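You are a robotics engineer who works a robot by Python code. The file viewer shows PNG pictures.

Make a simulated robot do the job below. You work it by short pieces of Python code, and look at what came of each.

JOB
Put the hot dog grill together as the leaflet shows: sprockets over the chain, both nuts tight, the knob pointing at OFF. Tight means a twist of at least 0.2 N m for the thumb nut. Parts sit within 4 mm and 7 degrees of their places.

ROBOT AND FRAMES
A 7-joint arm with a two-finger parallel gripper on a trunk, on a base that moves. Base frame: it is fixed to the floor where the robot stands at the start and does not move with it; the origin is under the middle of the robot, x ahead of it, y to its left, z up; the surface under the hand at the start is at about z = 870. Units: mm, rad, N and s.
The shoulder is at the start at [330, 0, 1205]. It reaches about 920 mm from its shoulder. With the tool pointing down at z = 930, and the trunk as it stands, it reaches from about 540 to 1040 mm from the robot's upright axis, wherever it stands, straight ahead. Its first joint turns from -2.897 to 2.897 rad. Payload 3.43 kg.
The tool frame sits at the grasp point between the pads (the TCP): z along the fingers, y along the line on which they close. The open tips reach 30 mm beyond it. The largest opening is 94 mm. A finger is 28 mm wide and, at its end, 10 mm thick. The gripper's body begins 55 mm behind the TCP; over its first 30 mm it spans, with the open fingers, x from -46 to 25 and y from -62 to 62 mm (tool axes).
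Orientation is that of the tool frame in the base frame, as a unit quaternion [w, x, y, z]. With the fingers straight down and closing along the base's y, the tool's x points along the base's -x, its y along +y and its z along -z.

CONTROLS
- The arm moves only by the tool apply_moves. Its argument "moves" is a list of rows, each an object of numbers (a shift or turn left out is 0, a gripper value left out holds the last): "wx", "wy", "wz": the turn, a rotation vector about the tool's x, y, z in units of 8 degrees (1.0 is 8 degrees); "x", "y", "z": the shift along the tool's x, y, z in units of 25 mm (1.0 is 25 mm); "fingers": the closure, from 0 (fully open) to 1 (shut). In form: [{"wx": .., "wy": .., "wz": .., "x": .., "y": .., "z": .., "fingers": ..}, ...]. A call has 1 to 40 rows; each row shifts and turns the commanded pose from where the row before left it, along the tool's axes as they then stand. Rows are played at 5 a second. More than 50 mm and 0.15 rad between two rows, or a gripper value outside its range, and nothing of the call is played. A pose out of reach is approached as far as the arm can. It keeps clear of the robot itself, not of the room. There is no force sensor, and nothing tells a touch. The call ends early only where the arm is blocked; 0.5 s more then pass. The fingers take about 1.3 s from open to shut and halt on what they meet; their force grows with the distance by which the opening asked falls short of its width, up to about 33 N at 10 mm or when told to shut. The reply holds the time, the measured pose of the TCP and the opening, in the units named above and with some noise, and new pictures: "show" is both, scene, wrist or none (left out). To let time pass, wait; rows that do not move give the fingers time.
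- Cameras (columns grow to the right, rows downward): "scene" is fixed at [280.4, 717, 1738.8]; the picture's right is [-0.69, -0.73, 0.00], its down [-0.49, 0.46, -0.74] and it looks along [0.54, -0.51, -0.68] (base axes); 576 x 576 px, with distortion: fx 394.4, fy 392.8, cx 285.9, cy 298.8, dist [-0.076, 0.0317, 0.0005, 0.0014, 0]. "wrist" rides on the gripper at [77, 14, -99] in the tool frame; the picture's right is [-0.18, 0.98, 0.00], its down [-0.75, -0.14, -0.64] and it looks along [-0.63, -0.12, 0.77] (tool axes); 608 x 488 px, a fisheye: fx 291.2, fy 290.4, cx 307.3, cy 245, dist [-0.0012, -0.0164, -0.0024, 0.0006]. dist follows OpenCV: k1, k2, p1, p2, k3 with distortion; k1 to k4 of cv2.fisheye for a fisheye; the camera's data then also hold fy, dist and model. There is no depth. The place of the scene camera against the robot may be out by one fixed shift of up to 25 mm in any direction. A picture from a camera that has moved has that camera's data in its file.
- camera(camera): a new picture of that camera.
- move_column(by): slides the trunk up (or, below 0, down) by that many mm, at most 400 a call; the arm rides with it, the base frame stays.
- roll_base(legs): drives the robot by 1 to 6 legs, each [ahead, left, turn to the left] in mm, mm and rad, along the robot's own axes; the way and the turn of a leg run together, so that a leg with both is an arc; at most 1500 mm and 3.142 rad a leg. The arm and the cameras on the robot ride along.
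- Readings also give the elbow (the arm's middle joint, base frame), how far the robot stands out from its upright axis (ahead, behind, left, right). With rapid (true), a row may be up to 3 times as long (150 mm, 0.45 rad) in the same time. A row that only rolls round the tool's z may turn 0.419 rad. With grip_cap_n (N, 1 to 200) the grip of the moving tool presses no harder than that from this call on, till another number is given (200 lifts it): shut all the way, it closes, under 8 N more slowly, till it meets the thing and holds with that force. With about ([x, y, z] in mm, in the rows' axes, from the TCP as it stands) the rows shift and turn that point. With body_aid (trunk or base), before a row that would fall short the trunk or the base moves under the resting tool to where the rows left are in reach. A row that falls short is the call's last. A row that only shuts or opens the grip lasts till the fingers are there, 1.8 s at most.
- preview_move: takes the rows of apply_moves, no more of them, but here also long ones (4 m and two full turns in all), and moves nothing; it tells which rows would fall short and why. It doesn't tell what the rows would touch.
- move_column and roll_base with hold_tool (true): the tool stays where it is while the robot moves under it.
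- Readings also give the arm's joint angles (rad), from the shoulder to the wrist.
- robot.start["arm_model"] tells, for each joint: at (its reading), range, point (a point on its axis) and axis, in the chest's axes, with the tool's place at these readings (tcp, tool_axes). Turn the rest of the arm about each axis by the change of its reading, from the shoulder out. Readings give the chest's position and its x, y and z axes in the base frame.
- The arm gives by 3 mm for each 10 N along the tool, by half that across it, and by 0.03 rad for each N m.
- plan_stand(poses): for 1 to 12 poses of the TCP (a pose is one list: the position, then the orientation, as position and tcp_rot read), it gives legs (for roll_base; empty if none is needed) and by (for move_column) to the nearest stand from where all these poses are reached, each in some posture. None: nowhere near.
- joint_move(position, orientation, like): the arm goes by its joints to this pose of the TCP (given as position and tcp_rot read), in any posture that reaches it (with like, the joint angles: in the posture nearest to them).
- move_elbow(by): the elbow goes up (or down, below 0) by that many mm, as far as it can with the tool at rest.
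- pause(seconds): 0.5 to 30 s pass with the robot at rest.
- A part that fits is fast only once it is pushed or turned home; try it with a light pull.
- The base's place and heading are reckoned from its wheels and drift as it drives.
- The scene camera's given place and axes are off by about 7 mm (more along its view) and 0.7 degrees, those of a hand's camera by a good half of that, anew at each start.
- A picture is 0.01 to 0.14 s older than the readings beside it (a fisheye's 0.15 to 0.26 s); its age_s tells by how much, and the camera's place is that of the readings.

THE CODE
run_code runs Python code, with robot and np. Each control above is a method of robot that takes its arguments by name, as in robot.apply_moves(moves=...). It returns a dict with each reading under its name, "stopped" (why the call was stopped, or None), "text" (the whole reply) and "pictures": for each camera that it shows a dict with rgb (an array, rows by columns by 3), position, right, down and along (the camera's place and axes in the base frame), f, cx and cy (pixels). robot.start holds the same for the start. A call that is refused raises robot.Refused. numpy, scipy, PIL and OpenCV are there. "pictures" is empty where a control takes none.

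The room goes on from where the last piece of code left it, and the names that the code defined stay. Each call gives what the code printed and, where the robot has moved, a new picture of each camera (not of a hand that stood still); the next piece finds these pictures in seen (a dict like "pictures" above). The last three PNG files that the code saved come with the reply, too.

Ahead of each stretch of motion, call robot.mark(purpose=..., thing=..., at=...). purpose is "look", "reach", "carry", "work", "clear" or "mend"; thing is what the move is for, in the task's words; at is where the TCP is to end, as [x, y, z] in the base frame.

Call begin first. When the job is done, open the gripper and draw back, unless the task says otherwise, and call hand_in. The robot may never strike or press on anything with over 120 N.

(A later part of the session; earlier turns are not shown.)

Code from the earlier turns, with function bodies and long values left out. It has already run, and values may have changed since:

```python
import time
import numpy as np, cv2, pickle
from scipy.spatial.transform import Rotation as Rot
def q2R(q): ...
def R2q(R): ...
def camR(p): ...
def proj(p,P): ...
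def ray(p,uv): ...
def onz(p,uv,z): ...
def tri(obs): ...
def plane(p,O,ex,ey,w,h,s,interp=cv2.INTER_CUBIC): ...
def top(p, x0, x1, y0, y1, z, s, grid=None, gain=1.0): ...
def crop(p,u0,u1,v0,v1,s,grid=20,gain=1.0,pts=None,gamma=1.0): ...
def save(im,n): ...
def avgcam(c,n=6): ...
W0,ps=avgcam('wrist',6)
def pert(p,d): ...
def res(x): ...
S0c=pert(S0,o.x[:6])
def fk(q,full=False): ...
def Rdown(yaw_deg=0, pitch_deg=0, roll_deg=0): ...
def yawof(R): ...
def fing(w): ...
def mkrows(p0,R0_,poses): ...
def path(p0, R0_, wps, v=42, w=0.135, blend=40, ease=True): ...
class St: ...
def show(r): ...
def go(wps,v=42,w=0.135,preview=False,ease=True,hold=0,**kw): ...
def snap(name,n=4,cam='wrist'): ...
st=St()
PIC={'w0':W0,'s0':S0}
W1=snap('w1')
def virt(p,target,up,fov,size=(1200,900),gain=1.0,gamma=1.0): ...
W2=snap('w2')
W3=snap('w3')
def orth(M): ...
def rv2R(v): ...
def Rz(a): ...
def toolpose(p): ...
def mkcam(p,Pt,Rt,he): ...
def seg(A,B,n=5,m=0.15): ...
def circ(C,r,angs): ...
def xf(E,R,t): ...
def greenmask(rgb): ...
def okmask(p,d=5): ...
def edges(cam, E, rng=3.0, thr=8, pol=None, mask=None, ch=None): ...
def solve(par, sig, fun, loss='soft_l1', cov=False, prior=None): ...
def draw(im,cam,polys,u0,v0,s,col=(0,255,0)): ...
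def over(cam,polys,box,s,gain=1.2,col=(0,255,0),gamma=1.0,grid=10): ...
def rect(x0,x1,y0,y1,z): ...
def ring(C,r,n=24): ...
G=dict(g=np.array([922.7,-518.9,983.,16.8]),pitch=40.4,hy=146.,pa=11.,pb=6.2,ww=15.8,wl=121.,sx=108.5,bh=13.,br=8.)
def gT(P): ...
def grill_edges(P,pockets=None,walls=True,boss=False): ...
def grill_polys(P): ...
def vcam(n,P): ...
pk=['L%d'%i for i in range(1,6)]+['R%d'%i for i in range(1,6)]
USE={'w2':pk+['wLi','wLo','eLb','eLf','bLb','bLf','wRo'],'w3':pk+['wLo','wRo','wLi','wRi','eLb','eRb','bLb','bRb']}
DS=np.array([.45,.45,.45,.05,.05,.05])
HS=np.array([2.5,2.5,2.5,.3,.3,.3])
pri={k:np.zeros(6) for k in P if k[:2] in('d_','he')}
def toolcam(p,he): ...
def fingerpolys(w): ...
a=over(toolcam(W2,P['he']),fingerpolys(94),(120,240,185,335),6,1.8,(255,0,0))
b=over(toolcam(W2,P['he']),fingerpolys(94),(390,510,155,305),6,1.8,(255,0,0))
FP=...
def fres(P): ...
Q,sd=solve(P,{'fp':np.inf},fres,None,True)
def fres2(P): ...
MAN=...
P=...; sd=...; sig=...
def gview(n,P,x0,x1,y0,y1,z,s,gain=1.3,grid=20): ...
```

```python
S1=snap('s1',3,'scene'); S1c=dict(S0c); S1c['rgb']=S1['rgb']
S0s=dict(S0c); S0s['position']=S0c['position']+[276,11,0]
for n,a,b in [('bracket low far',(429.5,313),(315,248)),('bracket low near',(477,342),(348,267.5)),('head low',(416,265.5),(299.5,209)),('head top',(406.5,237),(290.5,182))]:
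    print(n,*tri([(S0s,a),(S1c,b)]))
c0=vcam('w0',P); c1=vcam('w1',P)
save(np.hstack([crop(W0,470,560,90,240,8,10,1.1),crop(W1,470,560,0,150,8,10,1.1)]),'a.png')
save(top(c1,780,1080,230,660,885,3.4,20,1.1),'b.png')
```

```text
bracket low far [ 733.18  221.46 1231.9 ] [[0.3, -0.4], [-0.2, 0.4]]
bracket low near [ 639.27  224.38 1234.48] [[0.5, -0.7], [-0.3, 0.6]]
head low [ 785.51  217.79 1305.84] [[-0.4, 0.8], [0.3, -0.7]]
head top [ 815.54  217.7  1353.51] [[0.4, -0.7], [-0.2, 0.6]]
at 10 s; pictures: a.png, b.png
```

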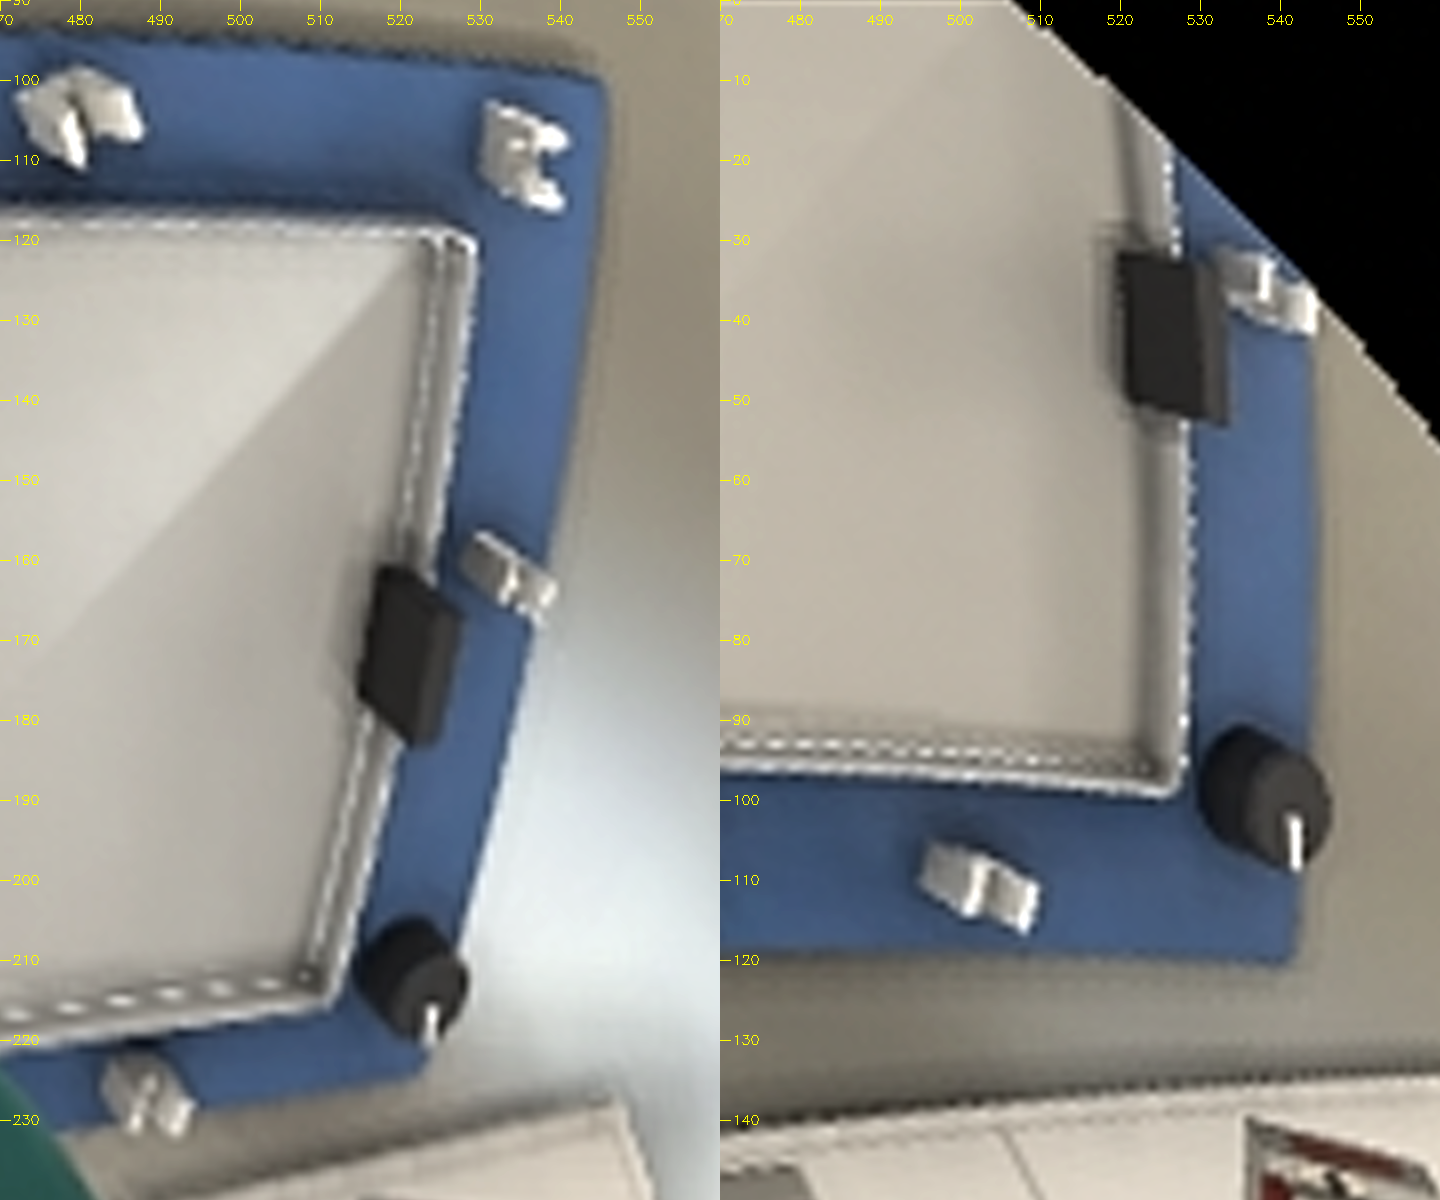

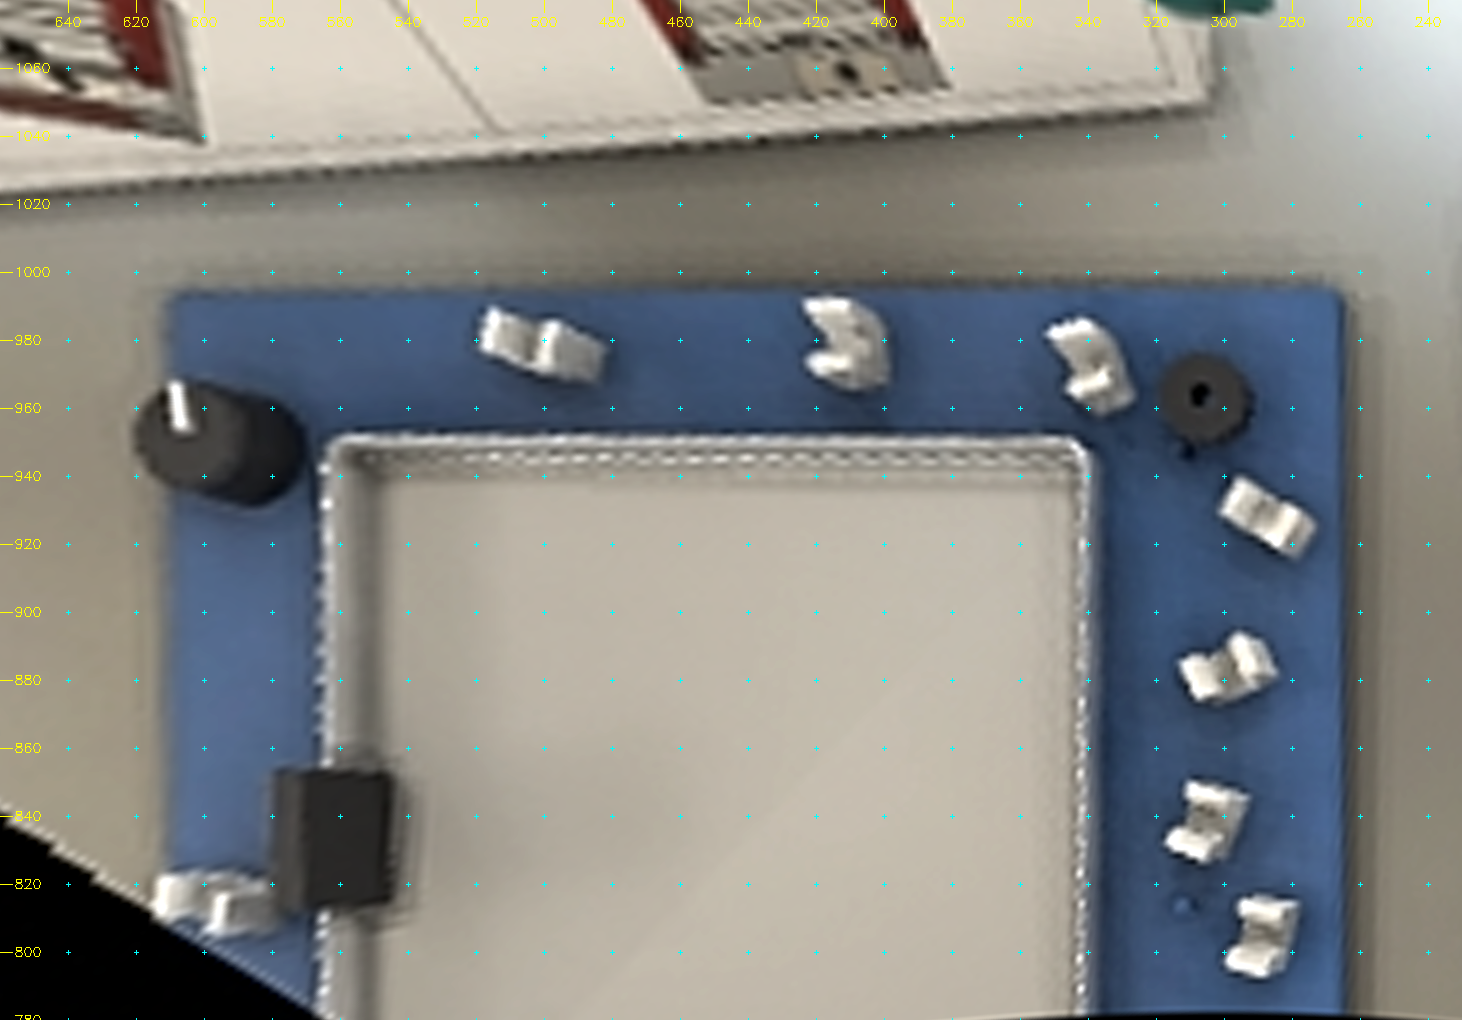

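```python
a=([930,440,1070],Rdown(-180),None)
go([a],preview=True)
go([a,([834,548,990],Rdown(-180),None),([834,548,930],Rdown(-180),None)],preview=True);
```

```text
25 rows: every row is in reach
30 rows: every row is in reach
at 10 s; pictures: scene, wrist
```

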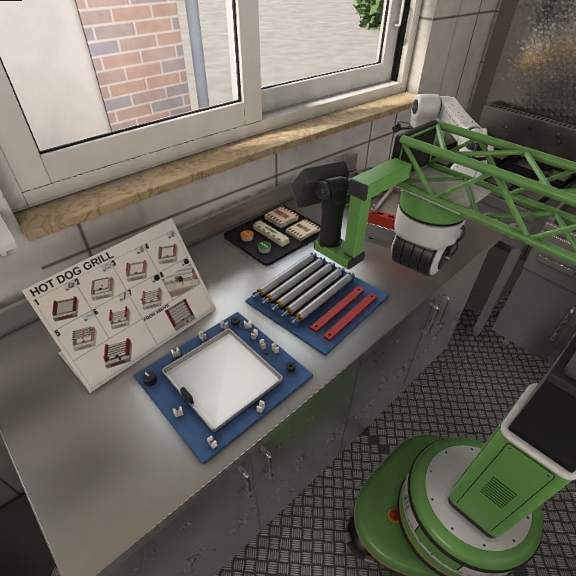

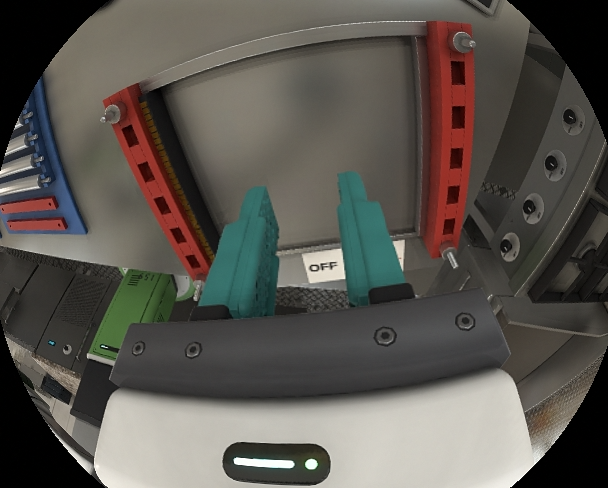

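```python
def gos(wps,**kw):
    pk_={k:v for k,v in kw.items() if k in('v','w','ease')}
    rows=mkrows(st.p,st.R,path(st.p,st.R,wps,**pk_))
    t=robot.preview_move(moves=rows[:40])['text']
    if 'every row is in reach' not in t: print('PREVIEW',len(rows),t); raise RuntimeError('not in reach')
    return go(wps,**kw)
def look(n,k=3):
    p=snap(n,k); p['tp']=toolpose(p); p['mask']=okmask(p); P['d_'+n]=np.zeros(6); pri['d_'+n]=np.zeros(6)
    print(n,'tool',p['tp'][0],'off',p['tp'][0]-st.p,'rot off',np.degrees(Rot.from_matrix(p['tp'][1]@st.R.T).as_rotvec()))
    return p
robot.mark(purpose='reach',thing='drip tray (by its handle)',at=[834,548,930])
gos([([920,435,1070],Rdown(-180),fing(26))])
W4=look('w4')
save(top(vcam('w4',P),650,1030,240,650,885,3.4,20,1.1),'a.png')
```

```text
t 15.8 pos [ 916.7  435.6 1071.5] err [-3.3  0.6  1.5] roterr(deg) [0.11, -0.23, 0.34] grip 25.8 q [-0.168, 1.878, -1.754, 1.466, -1.246, 1.428, 1.578] elbow [950.3, 106.3, 1312.8] chest [607.0, 12.0, 1205.4]  
w4 tool [ 917.95  435.11 1071.46] off [-2.05  0.11  1.46] rot off [ 0.09 -0.2   0.36]
at 16 s; pictures: scene, wrist, a.png
```

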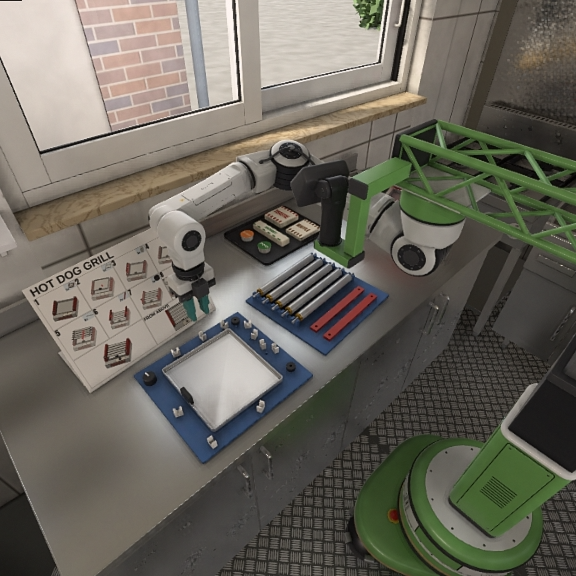

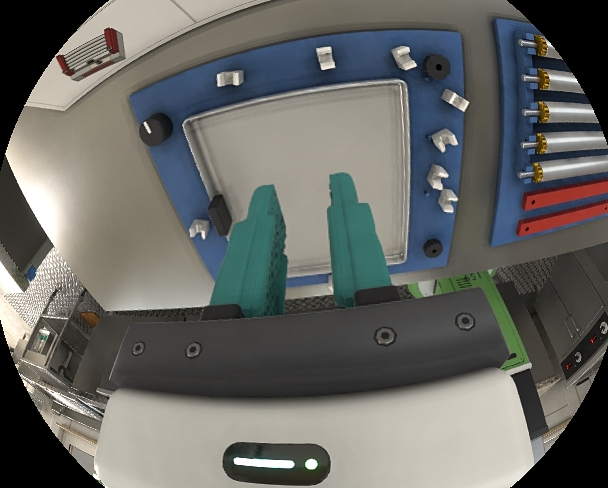

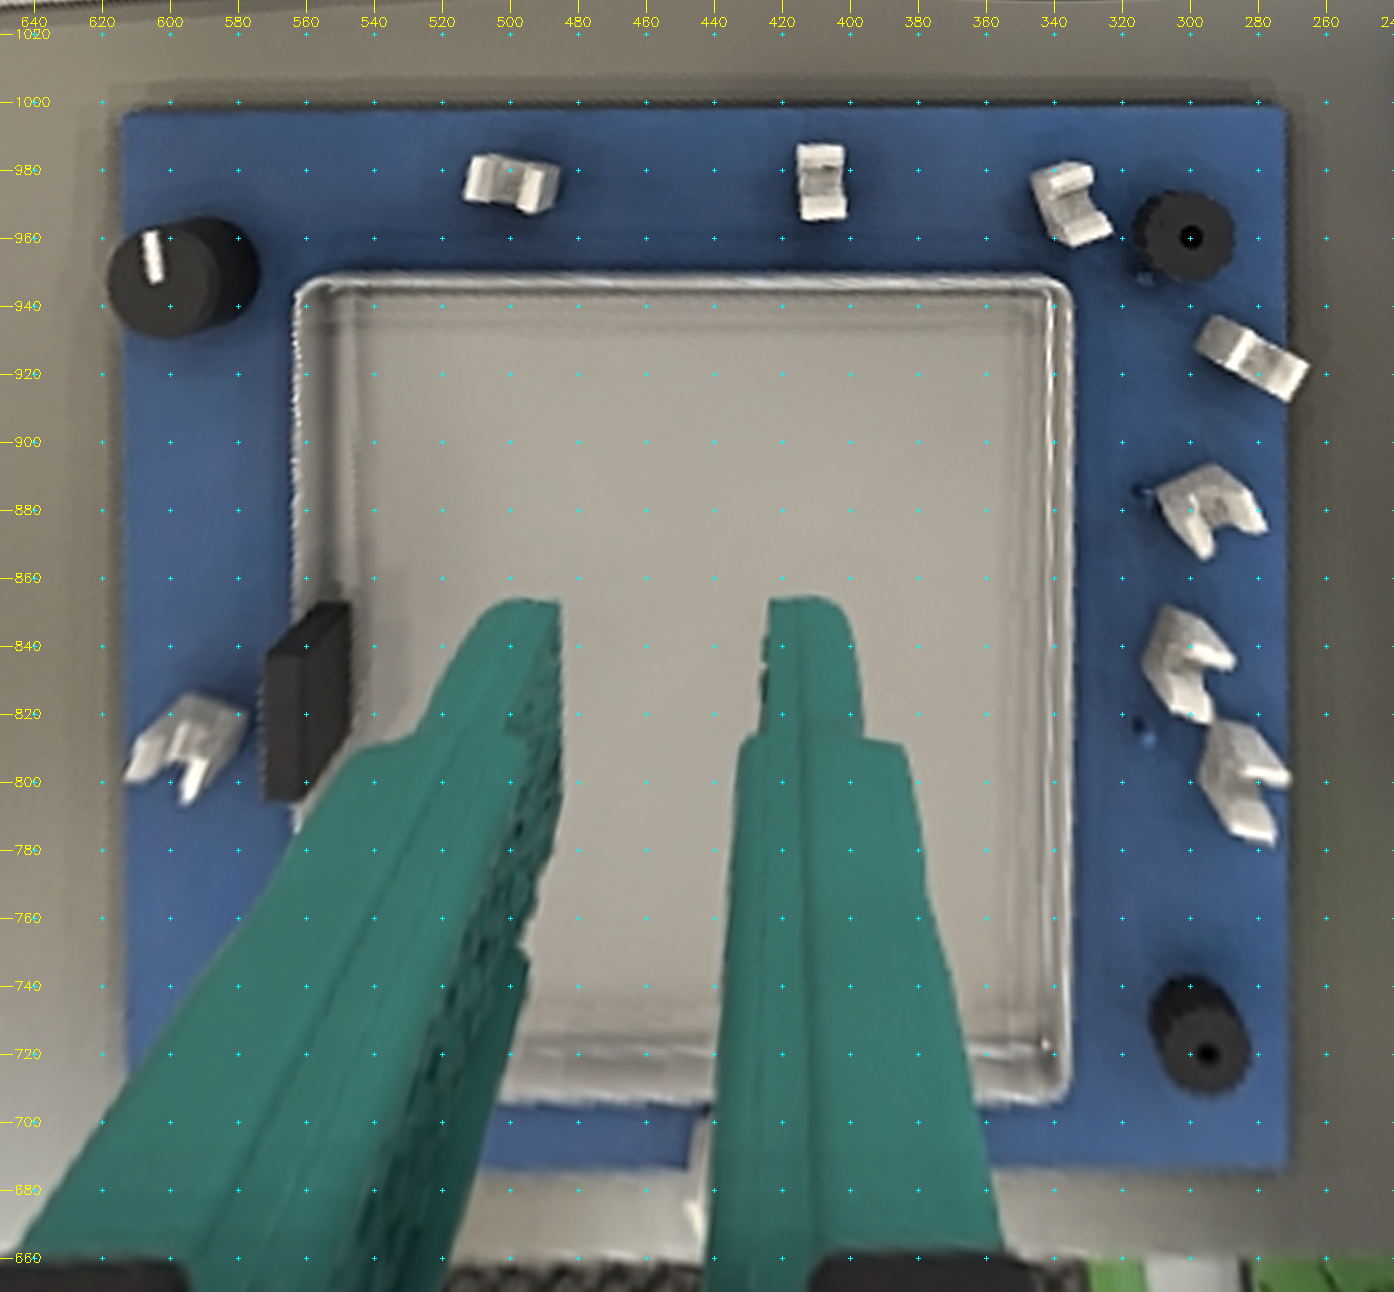

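```python
save(np.hstack([crop(W4,130,250,100,250,7,10,1.2),crop(W4,385,475,40,190,7,10,1.1)]),'a.png')
c4=vcam('w4',P); c1=vcam('w1',P); c0=vcam('w0',P)
def fromtop(cam,x,y,z=885): return proj(cam,[x,y,z])
T=[('mat fr',(997,264.5),(998.5,272)),('mat fl',(994,612),(997,614)),('nut2',(964,307),(960.5,299.7)),('handle top in, far',(853.5,571.5),(838.5,561.5)),('handle top out, far',(854,579.5),(838.5,572)),('handle top in, near',(812,571.5),(794.5,562)),('handle top out, near',(812,580),(794.5,572)),
('handle low in far',(853,545.5),(853,547)),('knob ptr',(967.5,609),(962,606)),('tray far edge y=450',(952,450),(950,450))]
for n,a,b in T: print(n,*tri([(c1,fromtop(c1,*a)),(c4,fromtop(c4,*b))]))
```

```text
mat fr [999.33 266.74 875.75] [[0.1, -0.4], [0.3, -0.6]]
mat fl [996.99 620.33 876.07] [[-0.1, 0.0], [-0.1, 0.1]]
nut2 [961.55 303.96 894.79] [[-0.0, 0.1], [-0.1, 0.1]]
handle top in, far [852.86 548.52 911.19] [[-0.1, 0.0], [-0.1, 0.2]]
handle top out, far [853.04 557.64 910.48] [[0.3, -0.1], [0.3, -0.4]]
handle top in, near [813.58 548.4  911.74] [[0.0, -0.0], [0.0, -0.1]]
handle top out, near [813.4  557.44 911.08] [[0.2, -0.0], [0.2, -0.3]]
handle low in far [852.8  547.04 883.82] [[0.2, -0.1], [0.3, -0.4]]
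knob ptr [963.75 596.78 898.36] [[0.1, -0.0], [0.2, -0.3]]
tray far edge y=450 [950.95 449.29 887.08] [[0.3, -0.3], [0.4, -0.7]]
at 16 s; pictures: a.png
```

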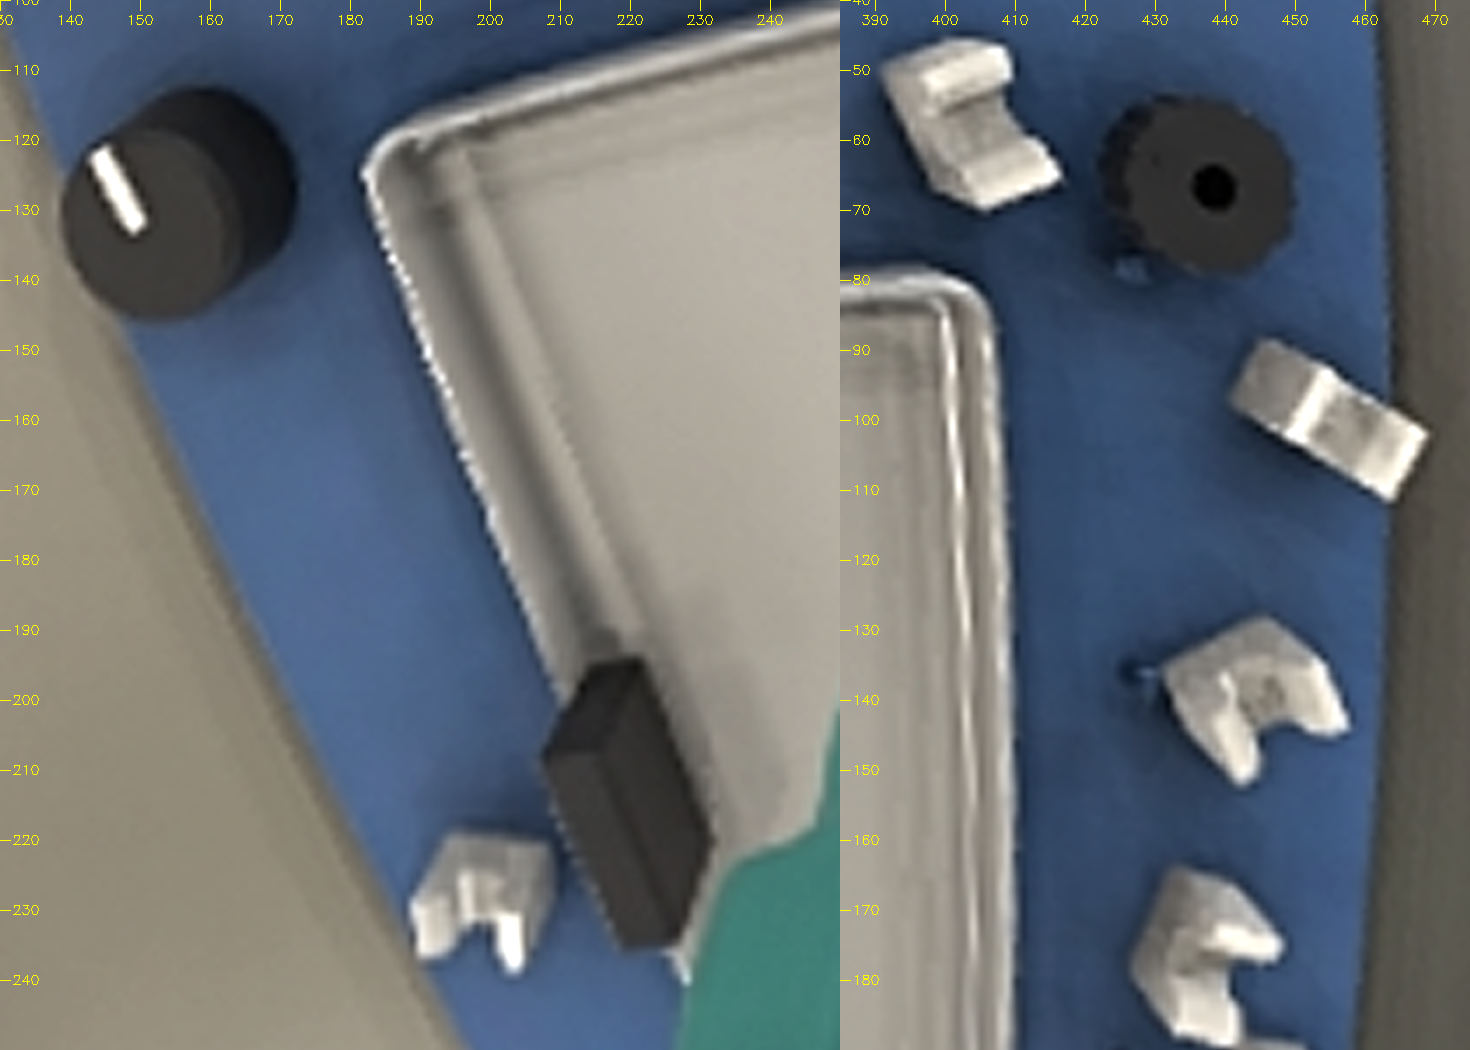

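```python
# fold the estimated offset of the commanded frame into my record of the commanded pose
st.p=st.p+[-2.0,0.1,1.3]; st.R=rv2R([0.1,-0.1,0.25])@st.R
gos([([833,552.5,968],Rdown(-180),fing(26))])
W5=look('w5')
c5=vcam('w5',P)
def box(x0,x1,y0,y1,z0,z1): return [rect(x0,x1,y0,y1,z0),rect(x0,x1,y0,y1,z1)]+[np.array([[x,y,z0],[x,y,z1]]) for x in(x0,x1) for y in(y0,y1)]
save(over(c5,box(813.3,853,548,557.5,891,911)+[rect(716,950,339,559.5,891)],(130,590,10,320),3.2),'a.png')
```

```text
t 17.4 pos [833.9 553.1 967.8] err [ 0.9  0.6 -0.2] roterr(deg) [-0.23, -0.0, -0.11] grip 25.8 q [-0.555, 1.698, -1.881, 1.183, -1.332, 1.339, 1.695] elbow [901.8, 239.3, 1240.1] chest [607.0, 12.0, 1205.5]  
w5 tool [834.47 552.79 967.73] off [ 1.47  0.29 -0.27] rot off [-0.17 -0.05 -0.2 ]
at 17 s; pictures: scene, wrist, a.png
```

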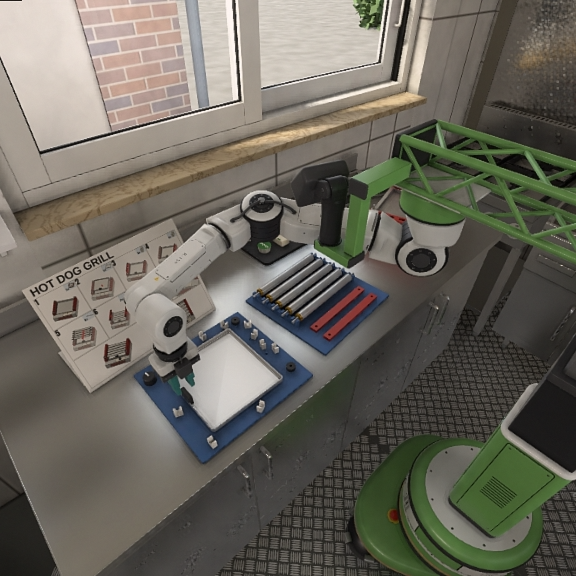

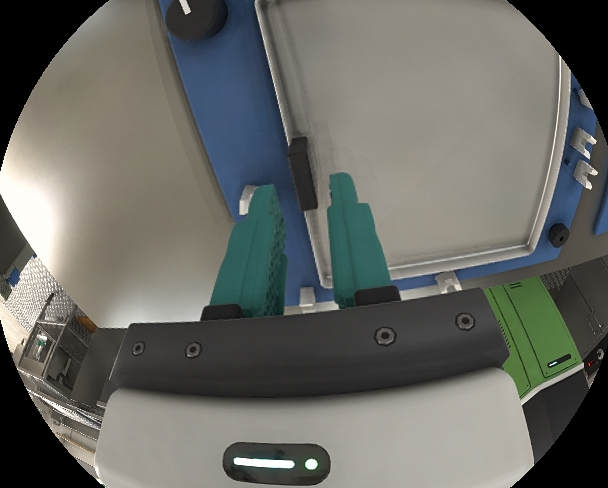

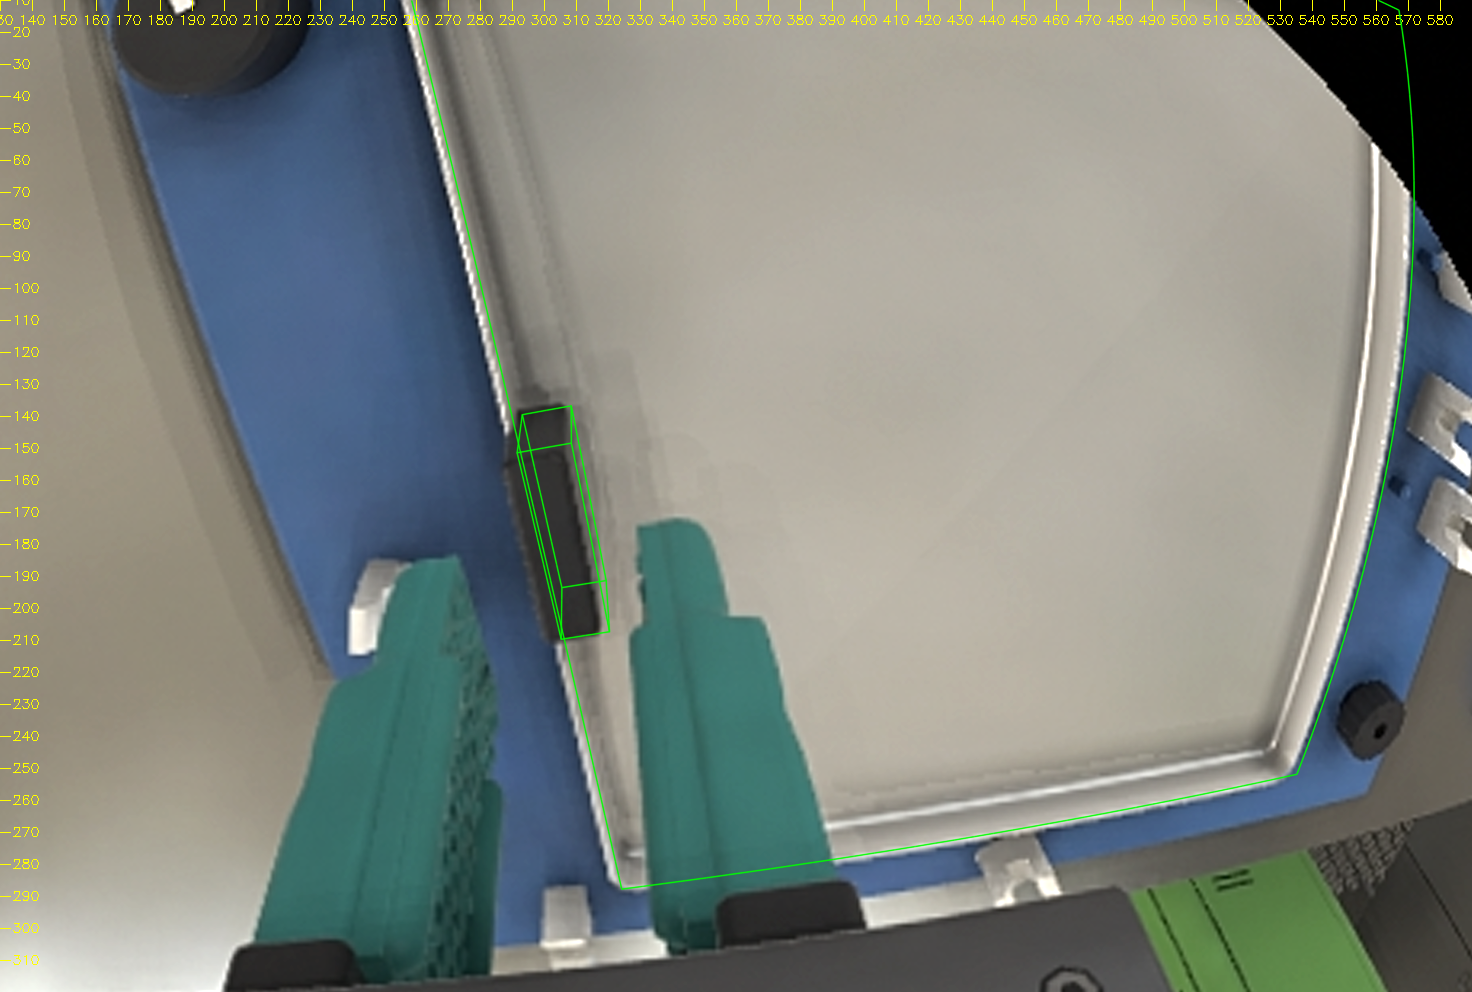

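```python
# tray frame: origin at rim centre, X toward its back (away from the handle), Y left
P.update(dict(t=np.array([833.,450.5,891.,-90.2]),ta=110.,tb=117.5,hx0=-109.,hx1=-99.,hw=20.,hh=21.,mat=np.array([839.,443.5,875.8,0.3]),ma=159.,mb=177.))
def tray_edges(P):
    E=[];tag=[]
    def add(e,n): E.append(e); tag.extend([n]*len(e))
    a,b=P['ta'],P['tb']
    add(seg([-a,-b+10,0],[-a,-45,0],8,0),'tf');add(seg([-a,45,0],[-a,b-10,0],8,0),'tf');add(seg([a,-b+10,0],[a,b-10,0],14,0),'tb')
    add(seg([-a+10,b,0],[a-10,b,0],14,0),'tl');add(seg([-a+10,-b,0],[a-10,-b,0],14,0),'tr')
    w,h=P['hw'],P['hh']
    add(seg([P['hx0'],-w,h],[P['hx0'],w,h],7),'hf');add(seg([P['hx1'],-w,h],[P['hx1'],w,h],7),'hb')
    add(seg([P['hx0'],w,h],[P['hx1'],w,h],3,.25),'hl');add(seg([P['hx0'],-w,h],[P['hx1'],-w,h],3,.25),'hr')
    for x,xn in((P['hx0'],'f'),(P['hx1'],'b')):
        for y,yn in((w,'l'),(-w,'r')): add(seg([x,y,3],[x,y,h],4),'v'+xn+yn)
    return xf(np.vstack(E),Rz(P['t'][3]),P['t'][:3]),np.array(tag)
def tray_polys(P): return [xf(l,Rz(P['t'][3]),P['t'][:3]) for l in box(P['hx0'],P['hx1'],-P['hw'],P['hw'],0,P['hh'])+[rect(-P['ta'],P['ta'],-P['tb'],P['tb'],0)]]
def mat_edges(P):
    r=rect(-P['ma'],P['ma'],-P['mb'],P['mb'],0); E=[];tag=[]
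    for j,n in enumerate(('mr','mb','ml','mf')): e=seg(r[j],r[j+1],16,0.05); E.append(e); tag+=[n]*16
    return xf(np.vstack(E),Rz(P['mat'][3]),P['mat'][:3]),np.array(tag)
blue=lambda a:(a[...,2]-a[...,0])
BLK=[]   # (edge function, {view:(tags,sigma,channel)})
BLK.append((grill_edges,{n:(USE[n],0.4 if n in('w2','w3') else 0.8,None) for n in USE}))
BLK.append((tray_edges,{'w0':(['tb','tf','tr','tl','hf','hl','hr'],0.8,None),'w1':(['tb','tf','tl','hf','hl','hr'],0.7,None),'w4':(['tb','tf','tl','tr','hf','hr','vbr','vfl'],0.6,None),'w5':(['tb','tf','tr','hf','hr','hb'],0.6,None)}))
BLK.append((mat_edges,{'w0':(['mr','mb','ml','mf'],0.8,blue),'w1':(['mb','ml'],0.7,blue),'w4':(['mr','mb','ml','mf'],0.7,blue),'w5':(['ml','mf'],0.7,blue)}))
def bundle(P,blk,sig,rngs=(3,2,1.5),extra=None,verbose=True):
    for rg in rngs:
        obs=[]
        for f,vs in blk:
            E,tag=f(P); o={}
            for n,(tg,sg,ch) in vs.items():
                m,nn,ok=edges(vcam(n,P),E,rg,5,mask=PIC[n]['mask'] if not(f is grill_edges and n in('w0','w1')) else None,ch=ch); ok&=np.isin(tag,tg); o[n]=(m[ok],nn[ok],ok,sg,tag[ok])
            obs.append((f,o))
        def fun(P,split=False):
            cams={};r=[];nm=[]
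            for f,o in obs:
                E,_=f(P)
                for n,(m,nn,ok,sg,tg) in o.items():
                    if n not in cams: cams[n]=vcam(n,P)
                    r.append(((proj(cams[n],E[ok,:3])-m)*nn).sum(1)/sg); nm.append((f.__name__,n,sg,tg))
            if split: return r,nm
            return np.concatenate(r+([extra(P)] if extra else []))
        P,sd=solve(P,sig,fun,'cauchy',True,pri)
    if verbose:
        for r,(fn,n,sg,tg) in zip(*fun(P,True)):
            if len(r): print(fn,n,len(r),'med %.2f'%np.median(np.abs(r*sg)),{str(t):round(float(np.median(r[tg==t]*sg)),1) for t in np.unique(tg) if abs(np.median(r[tg==t]*sg))>0.35})
    return P,sd
sig={k:np.inf for k in list(G)+['t','ta','tb','hx0','hx1','hw','hh','mat','ma','mb','fp','wo']}; sig.update({'he':HS,'so0':np.array([4,4,.4])}); sig.update({'d_w%d'%i:DS for i in range(6)})
ex=lambda P:np.r_[fres2(P),(P['pitch']-40)/0.08]
t0=time.time(); P,sd=bundle(P,BLK,sig,(3.5,2,1.5),ex); print(time.time()-t0)
for k in sig: print(k,np.round(P[k],2).tolist(),np.round(sd[k],2).tolist() if k!='fp' else '')
save(over(vcam('w5',P),tray_polys(P),(230,590,100,320),4),'a.png')
```

```text
grill_edges w2 225 med 0.15 {}
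grill_edges w3 237 med 0.10 {}
grill_edges w0 140 med 0.10 {}
grill_edges w1 122 med 0.11 {}
tray_edges w0 57 med 0.12 {}
tray_edges w1 32 med 0.19 {}
tray_edges w4 58 med 0.22 {'hf': -0.4}
tray_edges w5 52 med 0.15 {'tb': 0.5}
mat_edges w0 51 med 0.16 {}
mat_edges w1 19 med 0.15 {}
mat_edges w4 53 med 0.07 {}
mat_edges w5 20 med 0.08 {}
24.236098527908325
g [922.66, -518.84, 984.36, 17.11] [0.35, 0.39, 0.91, 0.06]
pitch 39.93 0.06
hy 143.99 0.22
pa 10.34 0.04
pb 6.39 0.04
ww 15.87 0.05
wl 124.51 0.21
sx 107.72 0.18
bh 12.38 0.19
br 9.05 0.05
t [831.56, 449.56, 891.32, -90.11] [0.45, 0.32, 1.05, 0.08]
ta 111.57 0.24
tb 117.95 0.28
hx0 -110.01 0.29
hx1 -99.22 0.26
hw 19.62 0.3
hh 18.33 0.53
mat [836.42, 444.28, 874.0, 0.37] [0.46, 0.37, 1.11, 0.08]
ma 161.81 0.36
mb 177.17 0.39
fp [[13.92, 0.71, 29.71], [14.41, 14.77, 0.47], [15.31, 3.89, -43.62], [-13.79, 1.1, 29.95], [-8.93, -2.17, 3.05]] 
wo [94.14, 33.66] [0.3, 0.3]
he [0.11, 1.34, 4.14, 0.28, -0.5, -0.09] [0.33, 0.16, 0.82, 0.03, 0.04, 0.05]
so0 [3.36, 2.31, 0.33] [0.82, 0.91, 0.08]
d_w0 [0.04, 0.03, 0.12, 0.01, -0.01, 0.01] [0.45, 0.45, 0.34, 0.04, 0.05, 0.05]
d_w1 [-0.28, -0.07, -0.09, -0.0, -0.0, -0.06] [0.4, 0.4, 0.32, 0.04, 0.05, 0.04]
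d_w2 [0.07, -0.32, -0.25, 0.04, 0.07, 0.03] [0.35, 0.34, 0.32, 0.04, 0.04, 0.04]
d_w3 [0.01, 0.02, 0.35, -0.04, 0.05, 0.01] [0.39, 0.37, 0.31, 0.04, 0.04, 0.04]
d_w4 [-0.37, 0.92, -1.21, 0.04, -0.0, -0.02] [0.36, 0.33, 0.35, 0.05, 0.05, 0.04]
d_w5 [0.55, -0.55, 1.1, -0.06, 0.0, 0.03] [0.38, 0.36, 0.35, 0.05, 0.05, 0.04]
at 17 s; pictures: a.png
```

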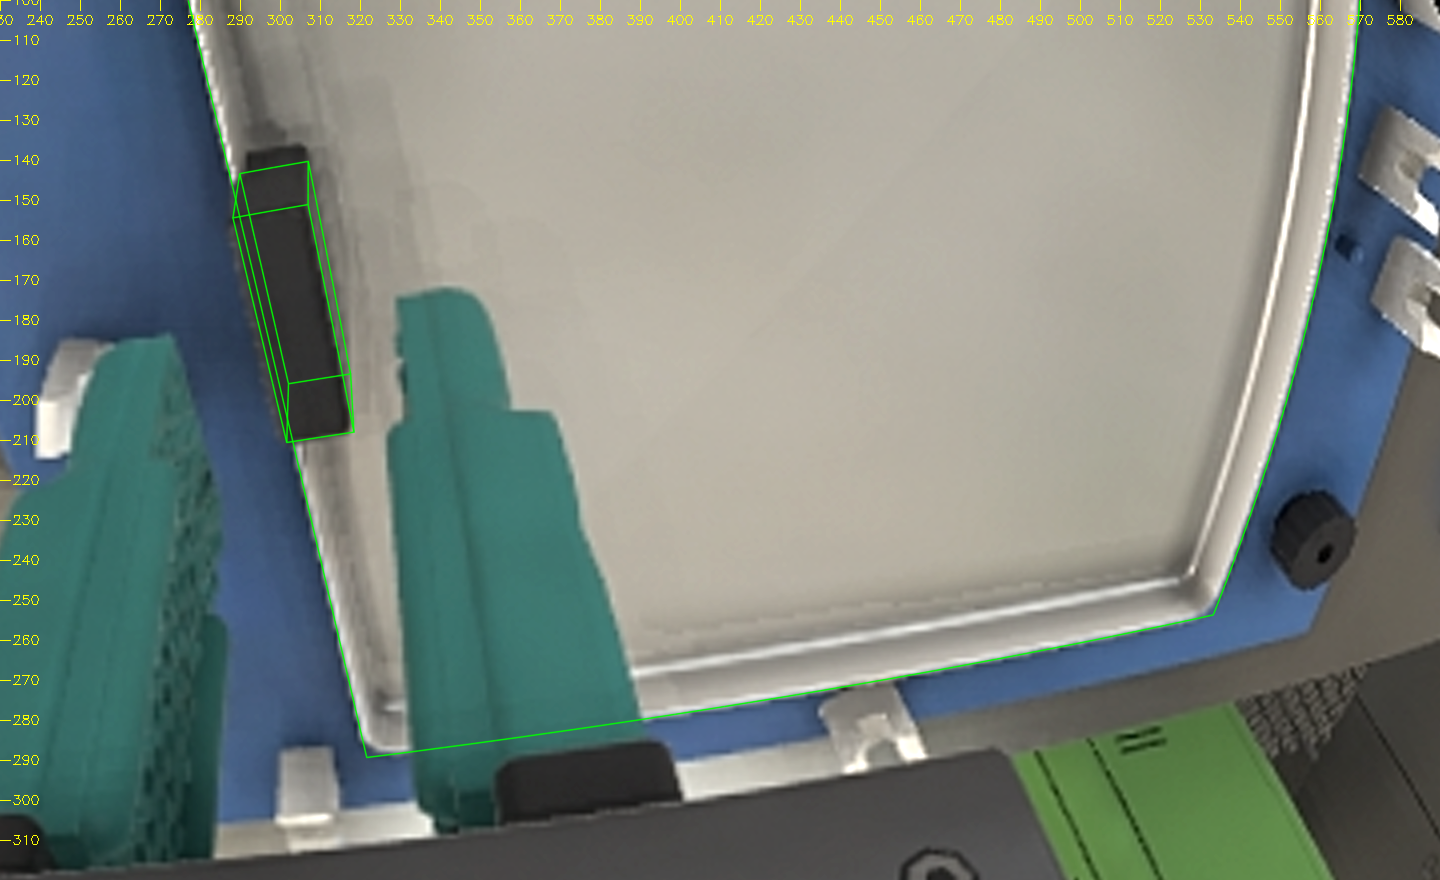

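```python
def sync(n,P_=None,k=1.0):
    Pt,Rt=vcam(n,P_ or P)['tool']; st.p=st.p+k*(Pt-st.p); return Pt,Rt
sync('w5')
gos([([831.4,554.2,945],Rdown(-180),None),([831.4,554.2,923],Rdown(-180),None,14)],v=22)
r=go([(st.p,st.R,1.0)])
W6=look('w6')
save(over(vcam('w6',P),tray_polys(P),(200,600,60,330),3.5),'a.png')
```

```text
t 18.8 pos [830.4 555.5 920.8] err [-1.   1.3 -2.2] roterr(deg) [0.11, 0.0, -0.11] grip 25.8 q [-0.574, 1.63, -1.918, 1.162, -1.374, 1.279, 1.702] elbow [897.1, 242.3, 1212.9] chest [607.0, 12.1, 1205.4]  
t 19.8 pos [829.9 555.  921. ] err [-1.5  0.8 -2. ] roterr(deg) [0.11, 0.0, -0.23] grip 11.6 q [-0.574, 1.63, -1.918, 1.166, -1.374, 1.278, 1.703] elbow [897.1, 242.3, 1212.9] chest [607.0, 12.0, 1205.4]  
w6 tool [829.5  554.37 921.54] off [-1.9   0.17 -1.46] rot off [ 0.03 -0.05 -0.16]
at 20 s; pictures: scene, wrist, a.png
```

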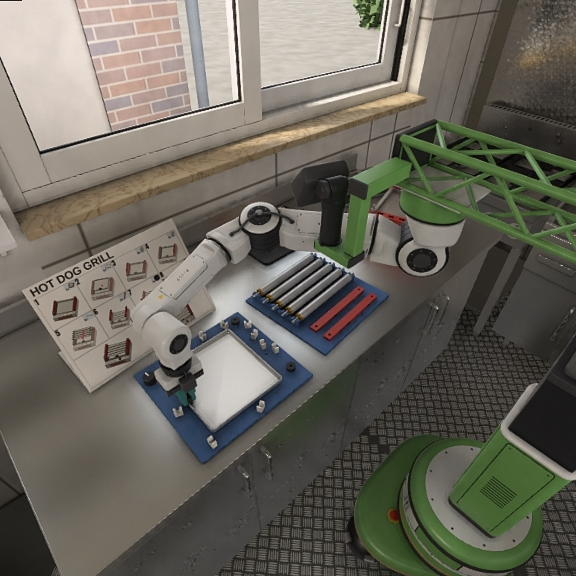

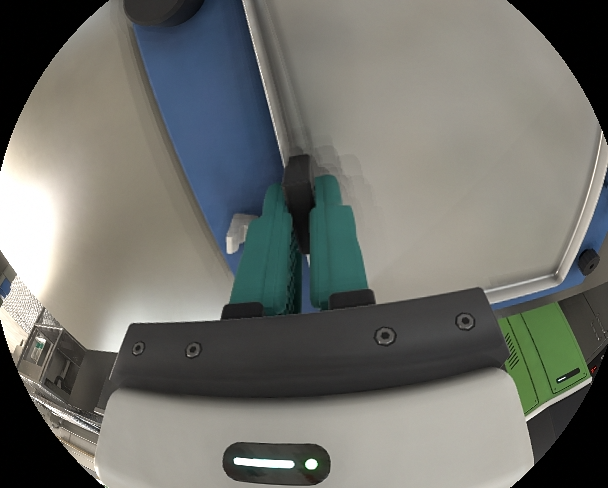

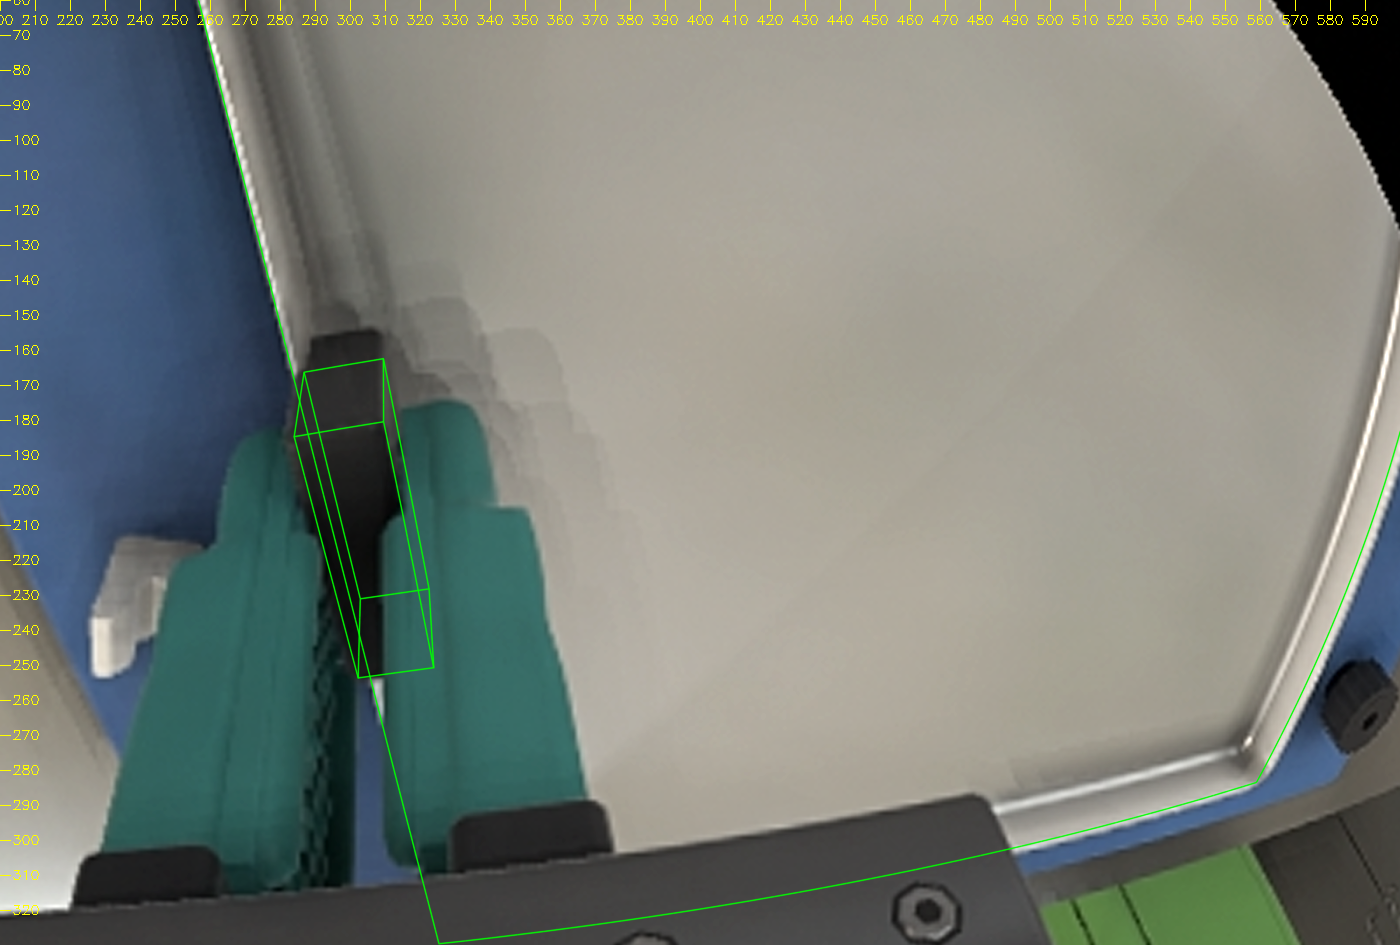

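```python
c6=vcam('w6',P); Pt,Rt=c6['tool']
fpoly=[xf(l,Rt,Pt) for l in fingerpolys(11.6)]
a=crop(W6,255,345,140,270,8,10,1.0,gamma=0.6); b=over(c6,fpoly,(255,345,140,270),8,1.0,(255,0,0),0.6); b=draw(b,c6,tray_polys(P),255,140,8)
save(np.hstack([a,b]),'a.png')
```

```text
at 20 s; pictures: a.png
```

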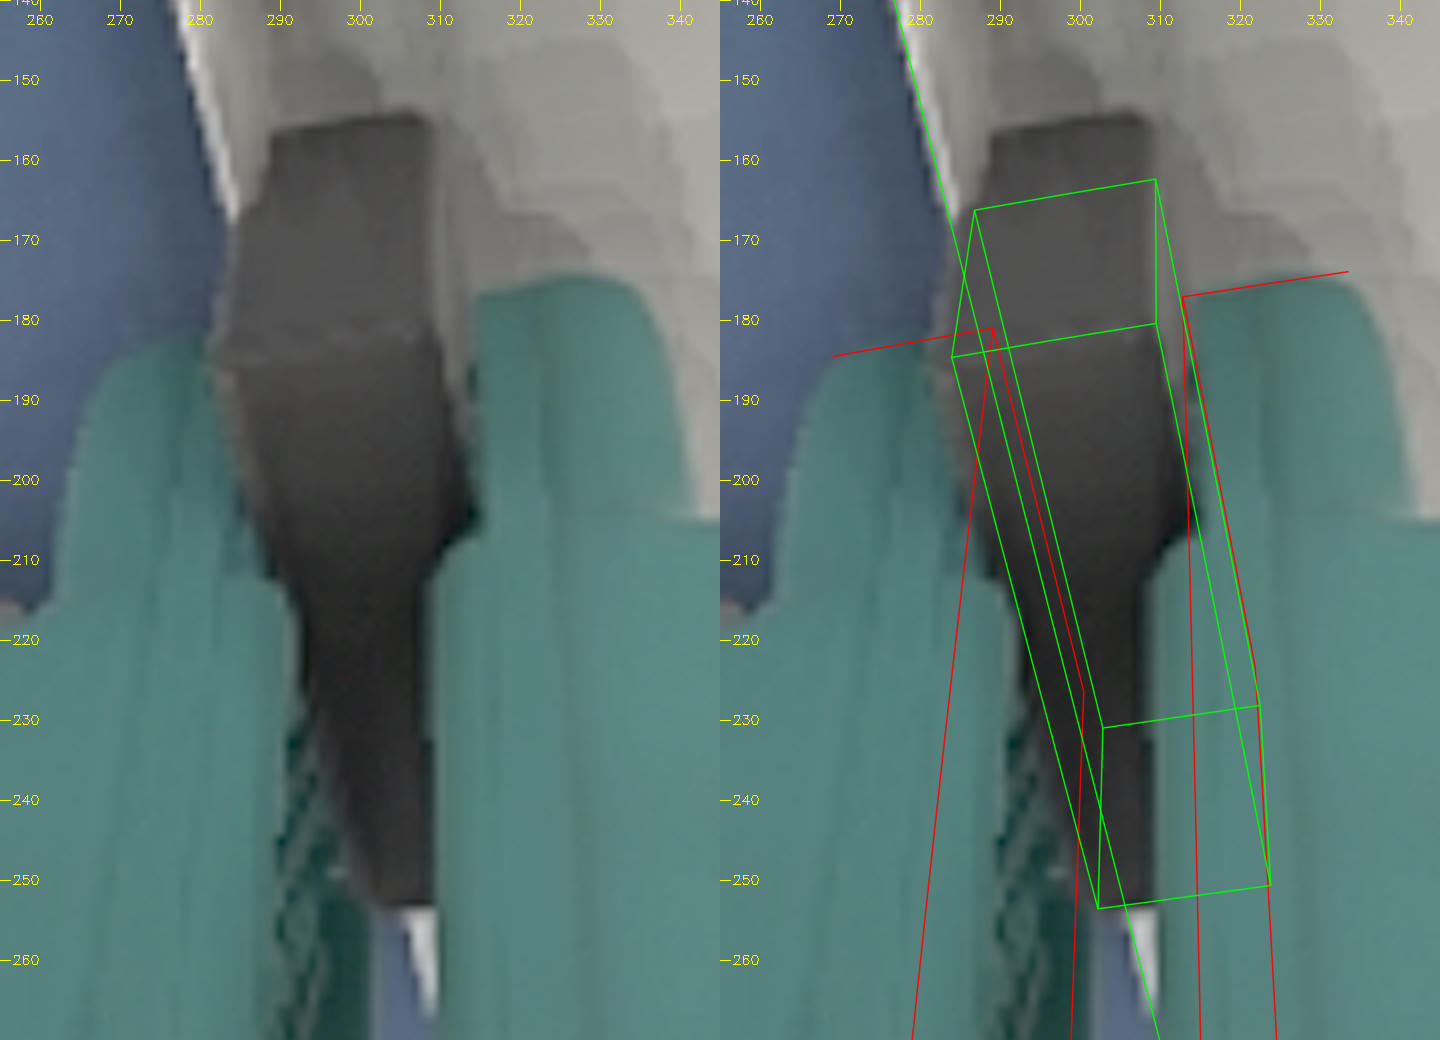

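```python
robot.mark(purpose='carry',thing='drip tray',at=[822.7,-549.6,994])
st.p=st.p+[-1.0,0.2,-0.8]
gos([(st.p+[0,0,20],st.R,None,12),(st.p+[0,0,85],st.R,None)],v=28)
W7=look('w7')
def held_tray(n,P,T0_,tags=('tb','tf','tr','tl','hf','hr','hb'),rngs=(8,4,2)):
    # pose of the tray in the tool frame (6 dof)
    c=toolcam(PIC[n],P['he']); Q=dict(P); Q['t']=np.zeros(4); E0,tag=tray_edges(Q); R0_,t0_=T0_; X={'d':np.zeros(6)}
    f=lambda X:xf(E0,rv2R(X['d'][3:])@R0_,t0_+X['d'][:3]+ (rv2R(X['d'][3:])-np.eye(3))@(t0_-[0,0,20]))
    for rg in rngs:
        m,nn,ok=edges(c,f(X),rg,8,mask=PIC[n]['mask']); ok&=np.isin(tag,tags)
        fun=lambda X:((proj(c,f(X)[ok,:3])-m[ok])*nn[ok]).sum(1)/0.5
        X,s_=solve(X,{'d':np.array([1,.5,1,3,1,1.])},fun,'cauchy',True,{'d':np.zeros(6)})
    print('held',X['d'],s_['d'],ok.sum(),np.median(np.abs(fun(X)))*0.5)
    return rv2R(X['d'][3:])@R0_,t0_+X['d'][:3]+(rv2R(X['d'][3:])-np.eye(3))@(t0_-[0,0,20])
Pt,Rt=vcam('w6',P)['tool']; TT6=(Rt.T@Rz(P['t'][3]),Rt.T@(P['t'][:3]-Pt)); print(TT6)
Q=dict(P); Q['t']=np.zeros(4); TP0=tray_polys(Q)
save(over(toolcam(W7,P['he']),[xf(l,*TT6) for l in TP0],(200,600,0,330),3.3),'a.png')
```

```text
t 21.5 pos [ 831.2  553.2 1007. ] err [ 0.8 -1.2 -0.2] roterr(deg) [0.23, 0.0, -0.11] grip 11.6 q [-0.548, 1.751, -1.847, 1.199, -1.299, 1.384, 1.7] elbow [898.4, 232.3, 1264.8] chest [607.1, 12.1, 1205.4]  
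w7 tool [ 831.26  553.15 1006.42] off [ 0.86 -1.25 -0.78] rot off [ 0.15  0.   -0.12]
(array([[ 0.,  1.,  0.],
       [ 1., -0., -0.],
       [-0.,  0., -1.]]), array([  2.32, 104.82,  30.18]))
at 21 s; pictures: scene, wrist, a.png
```

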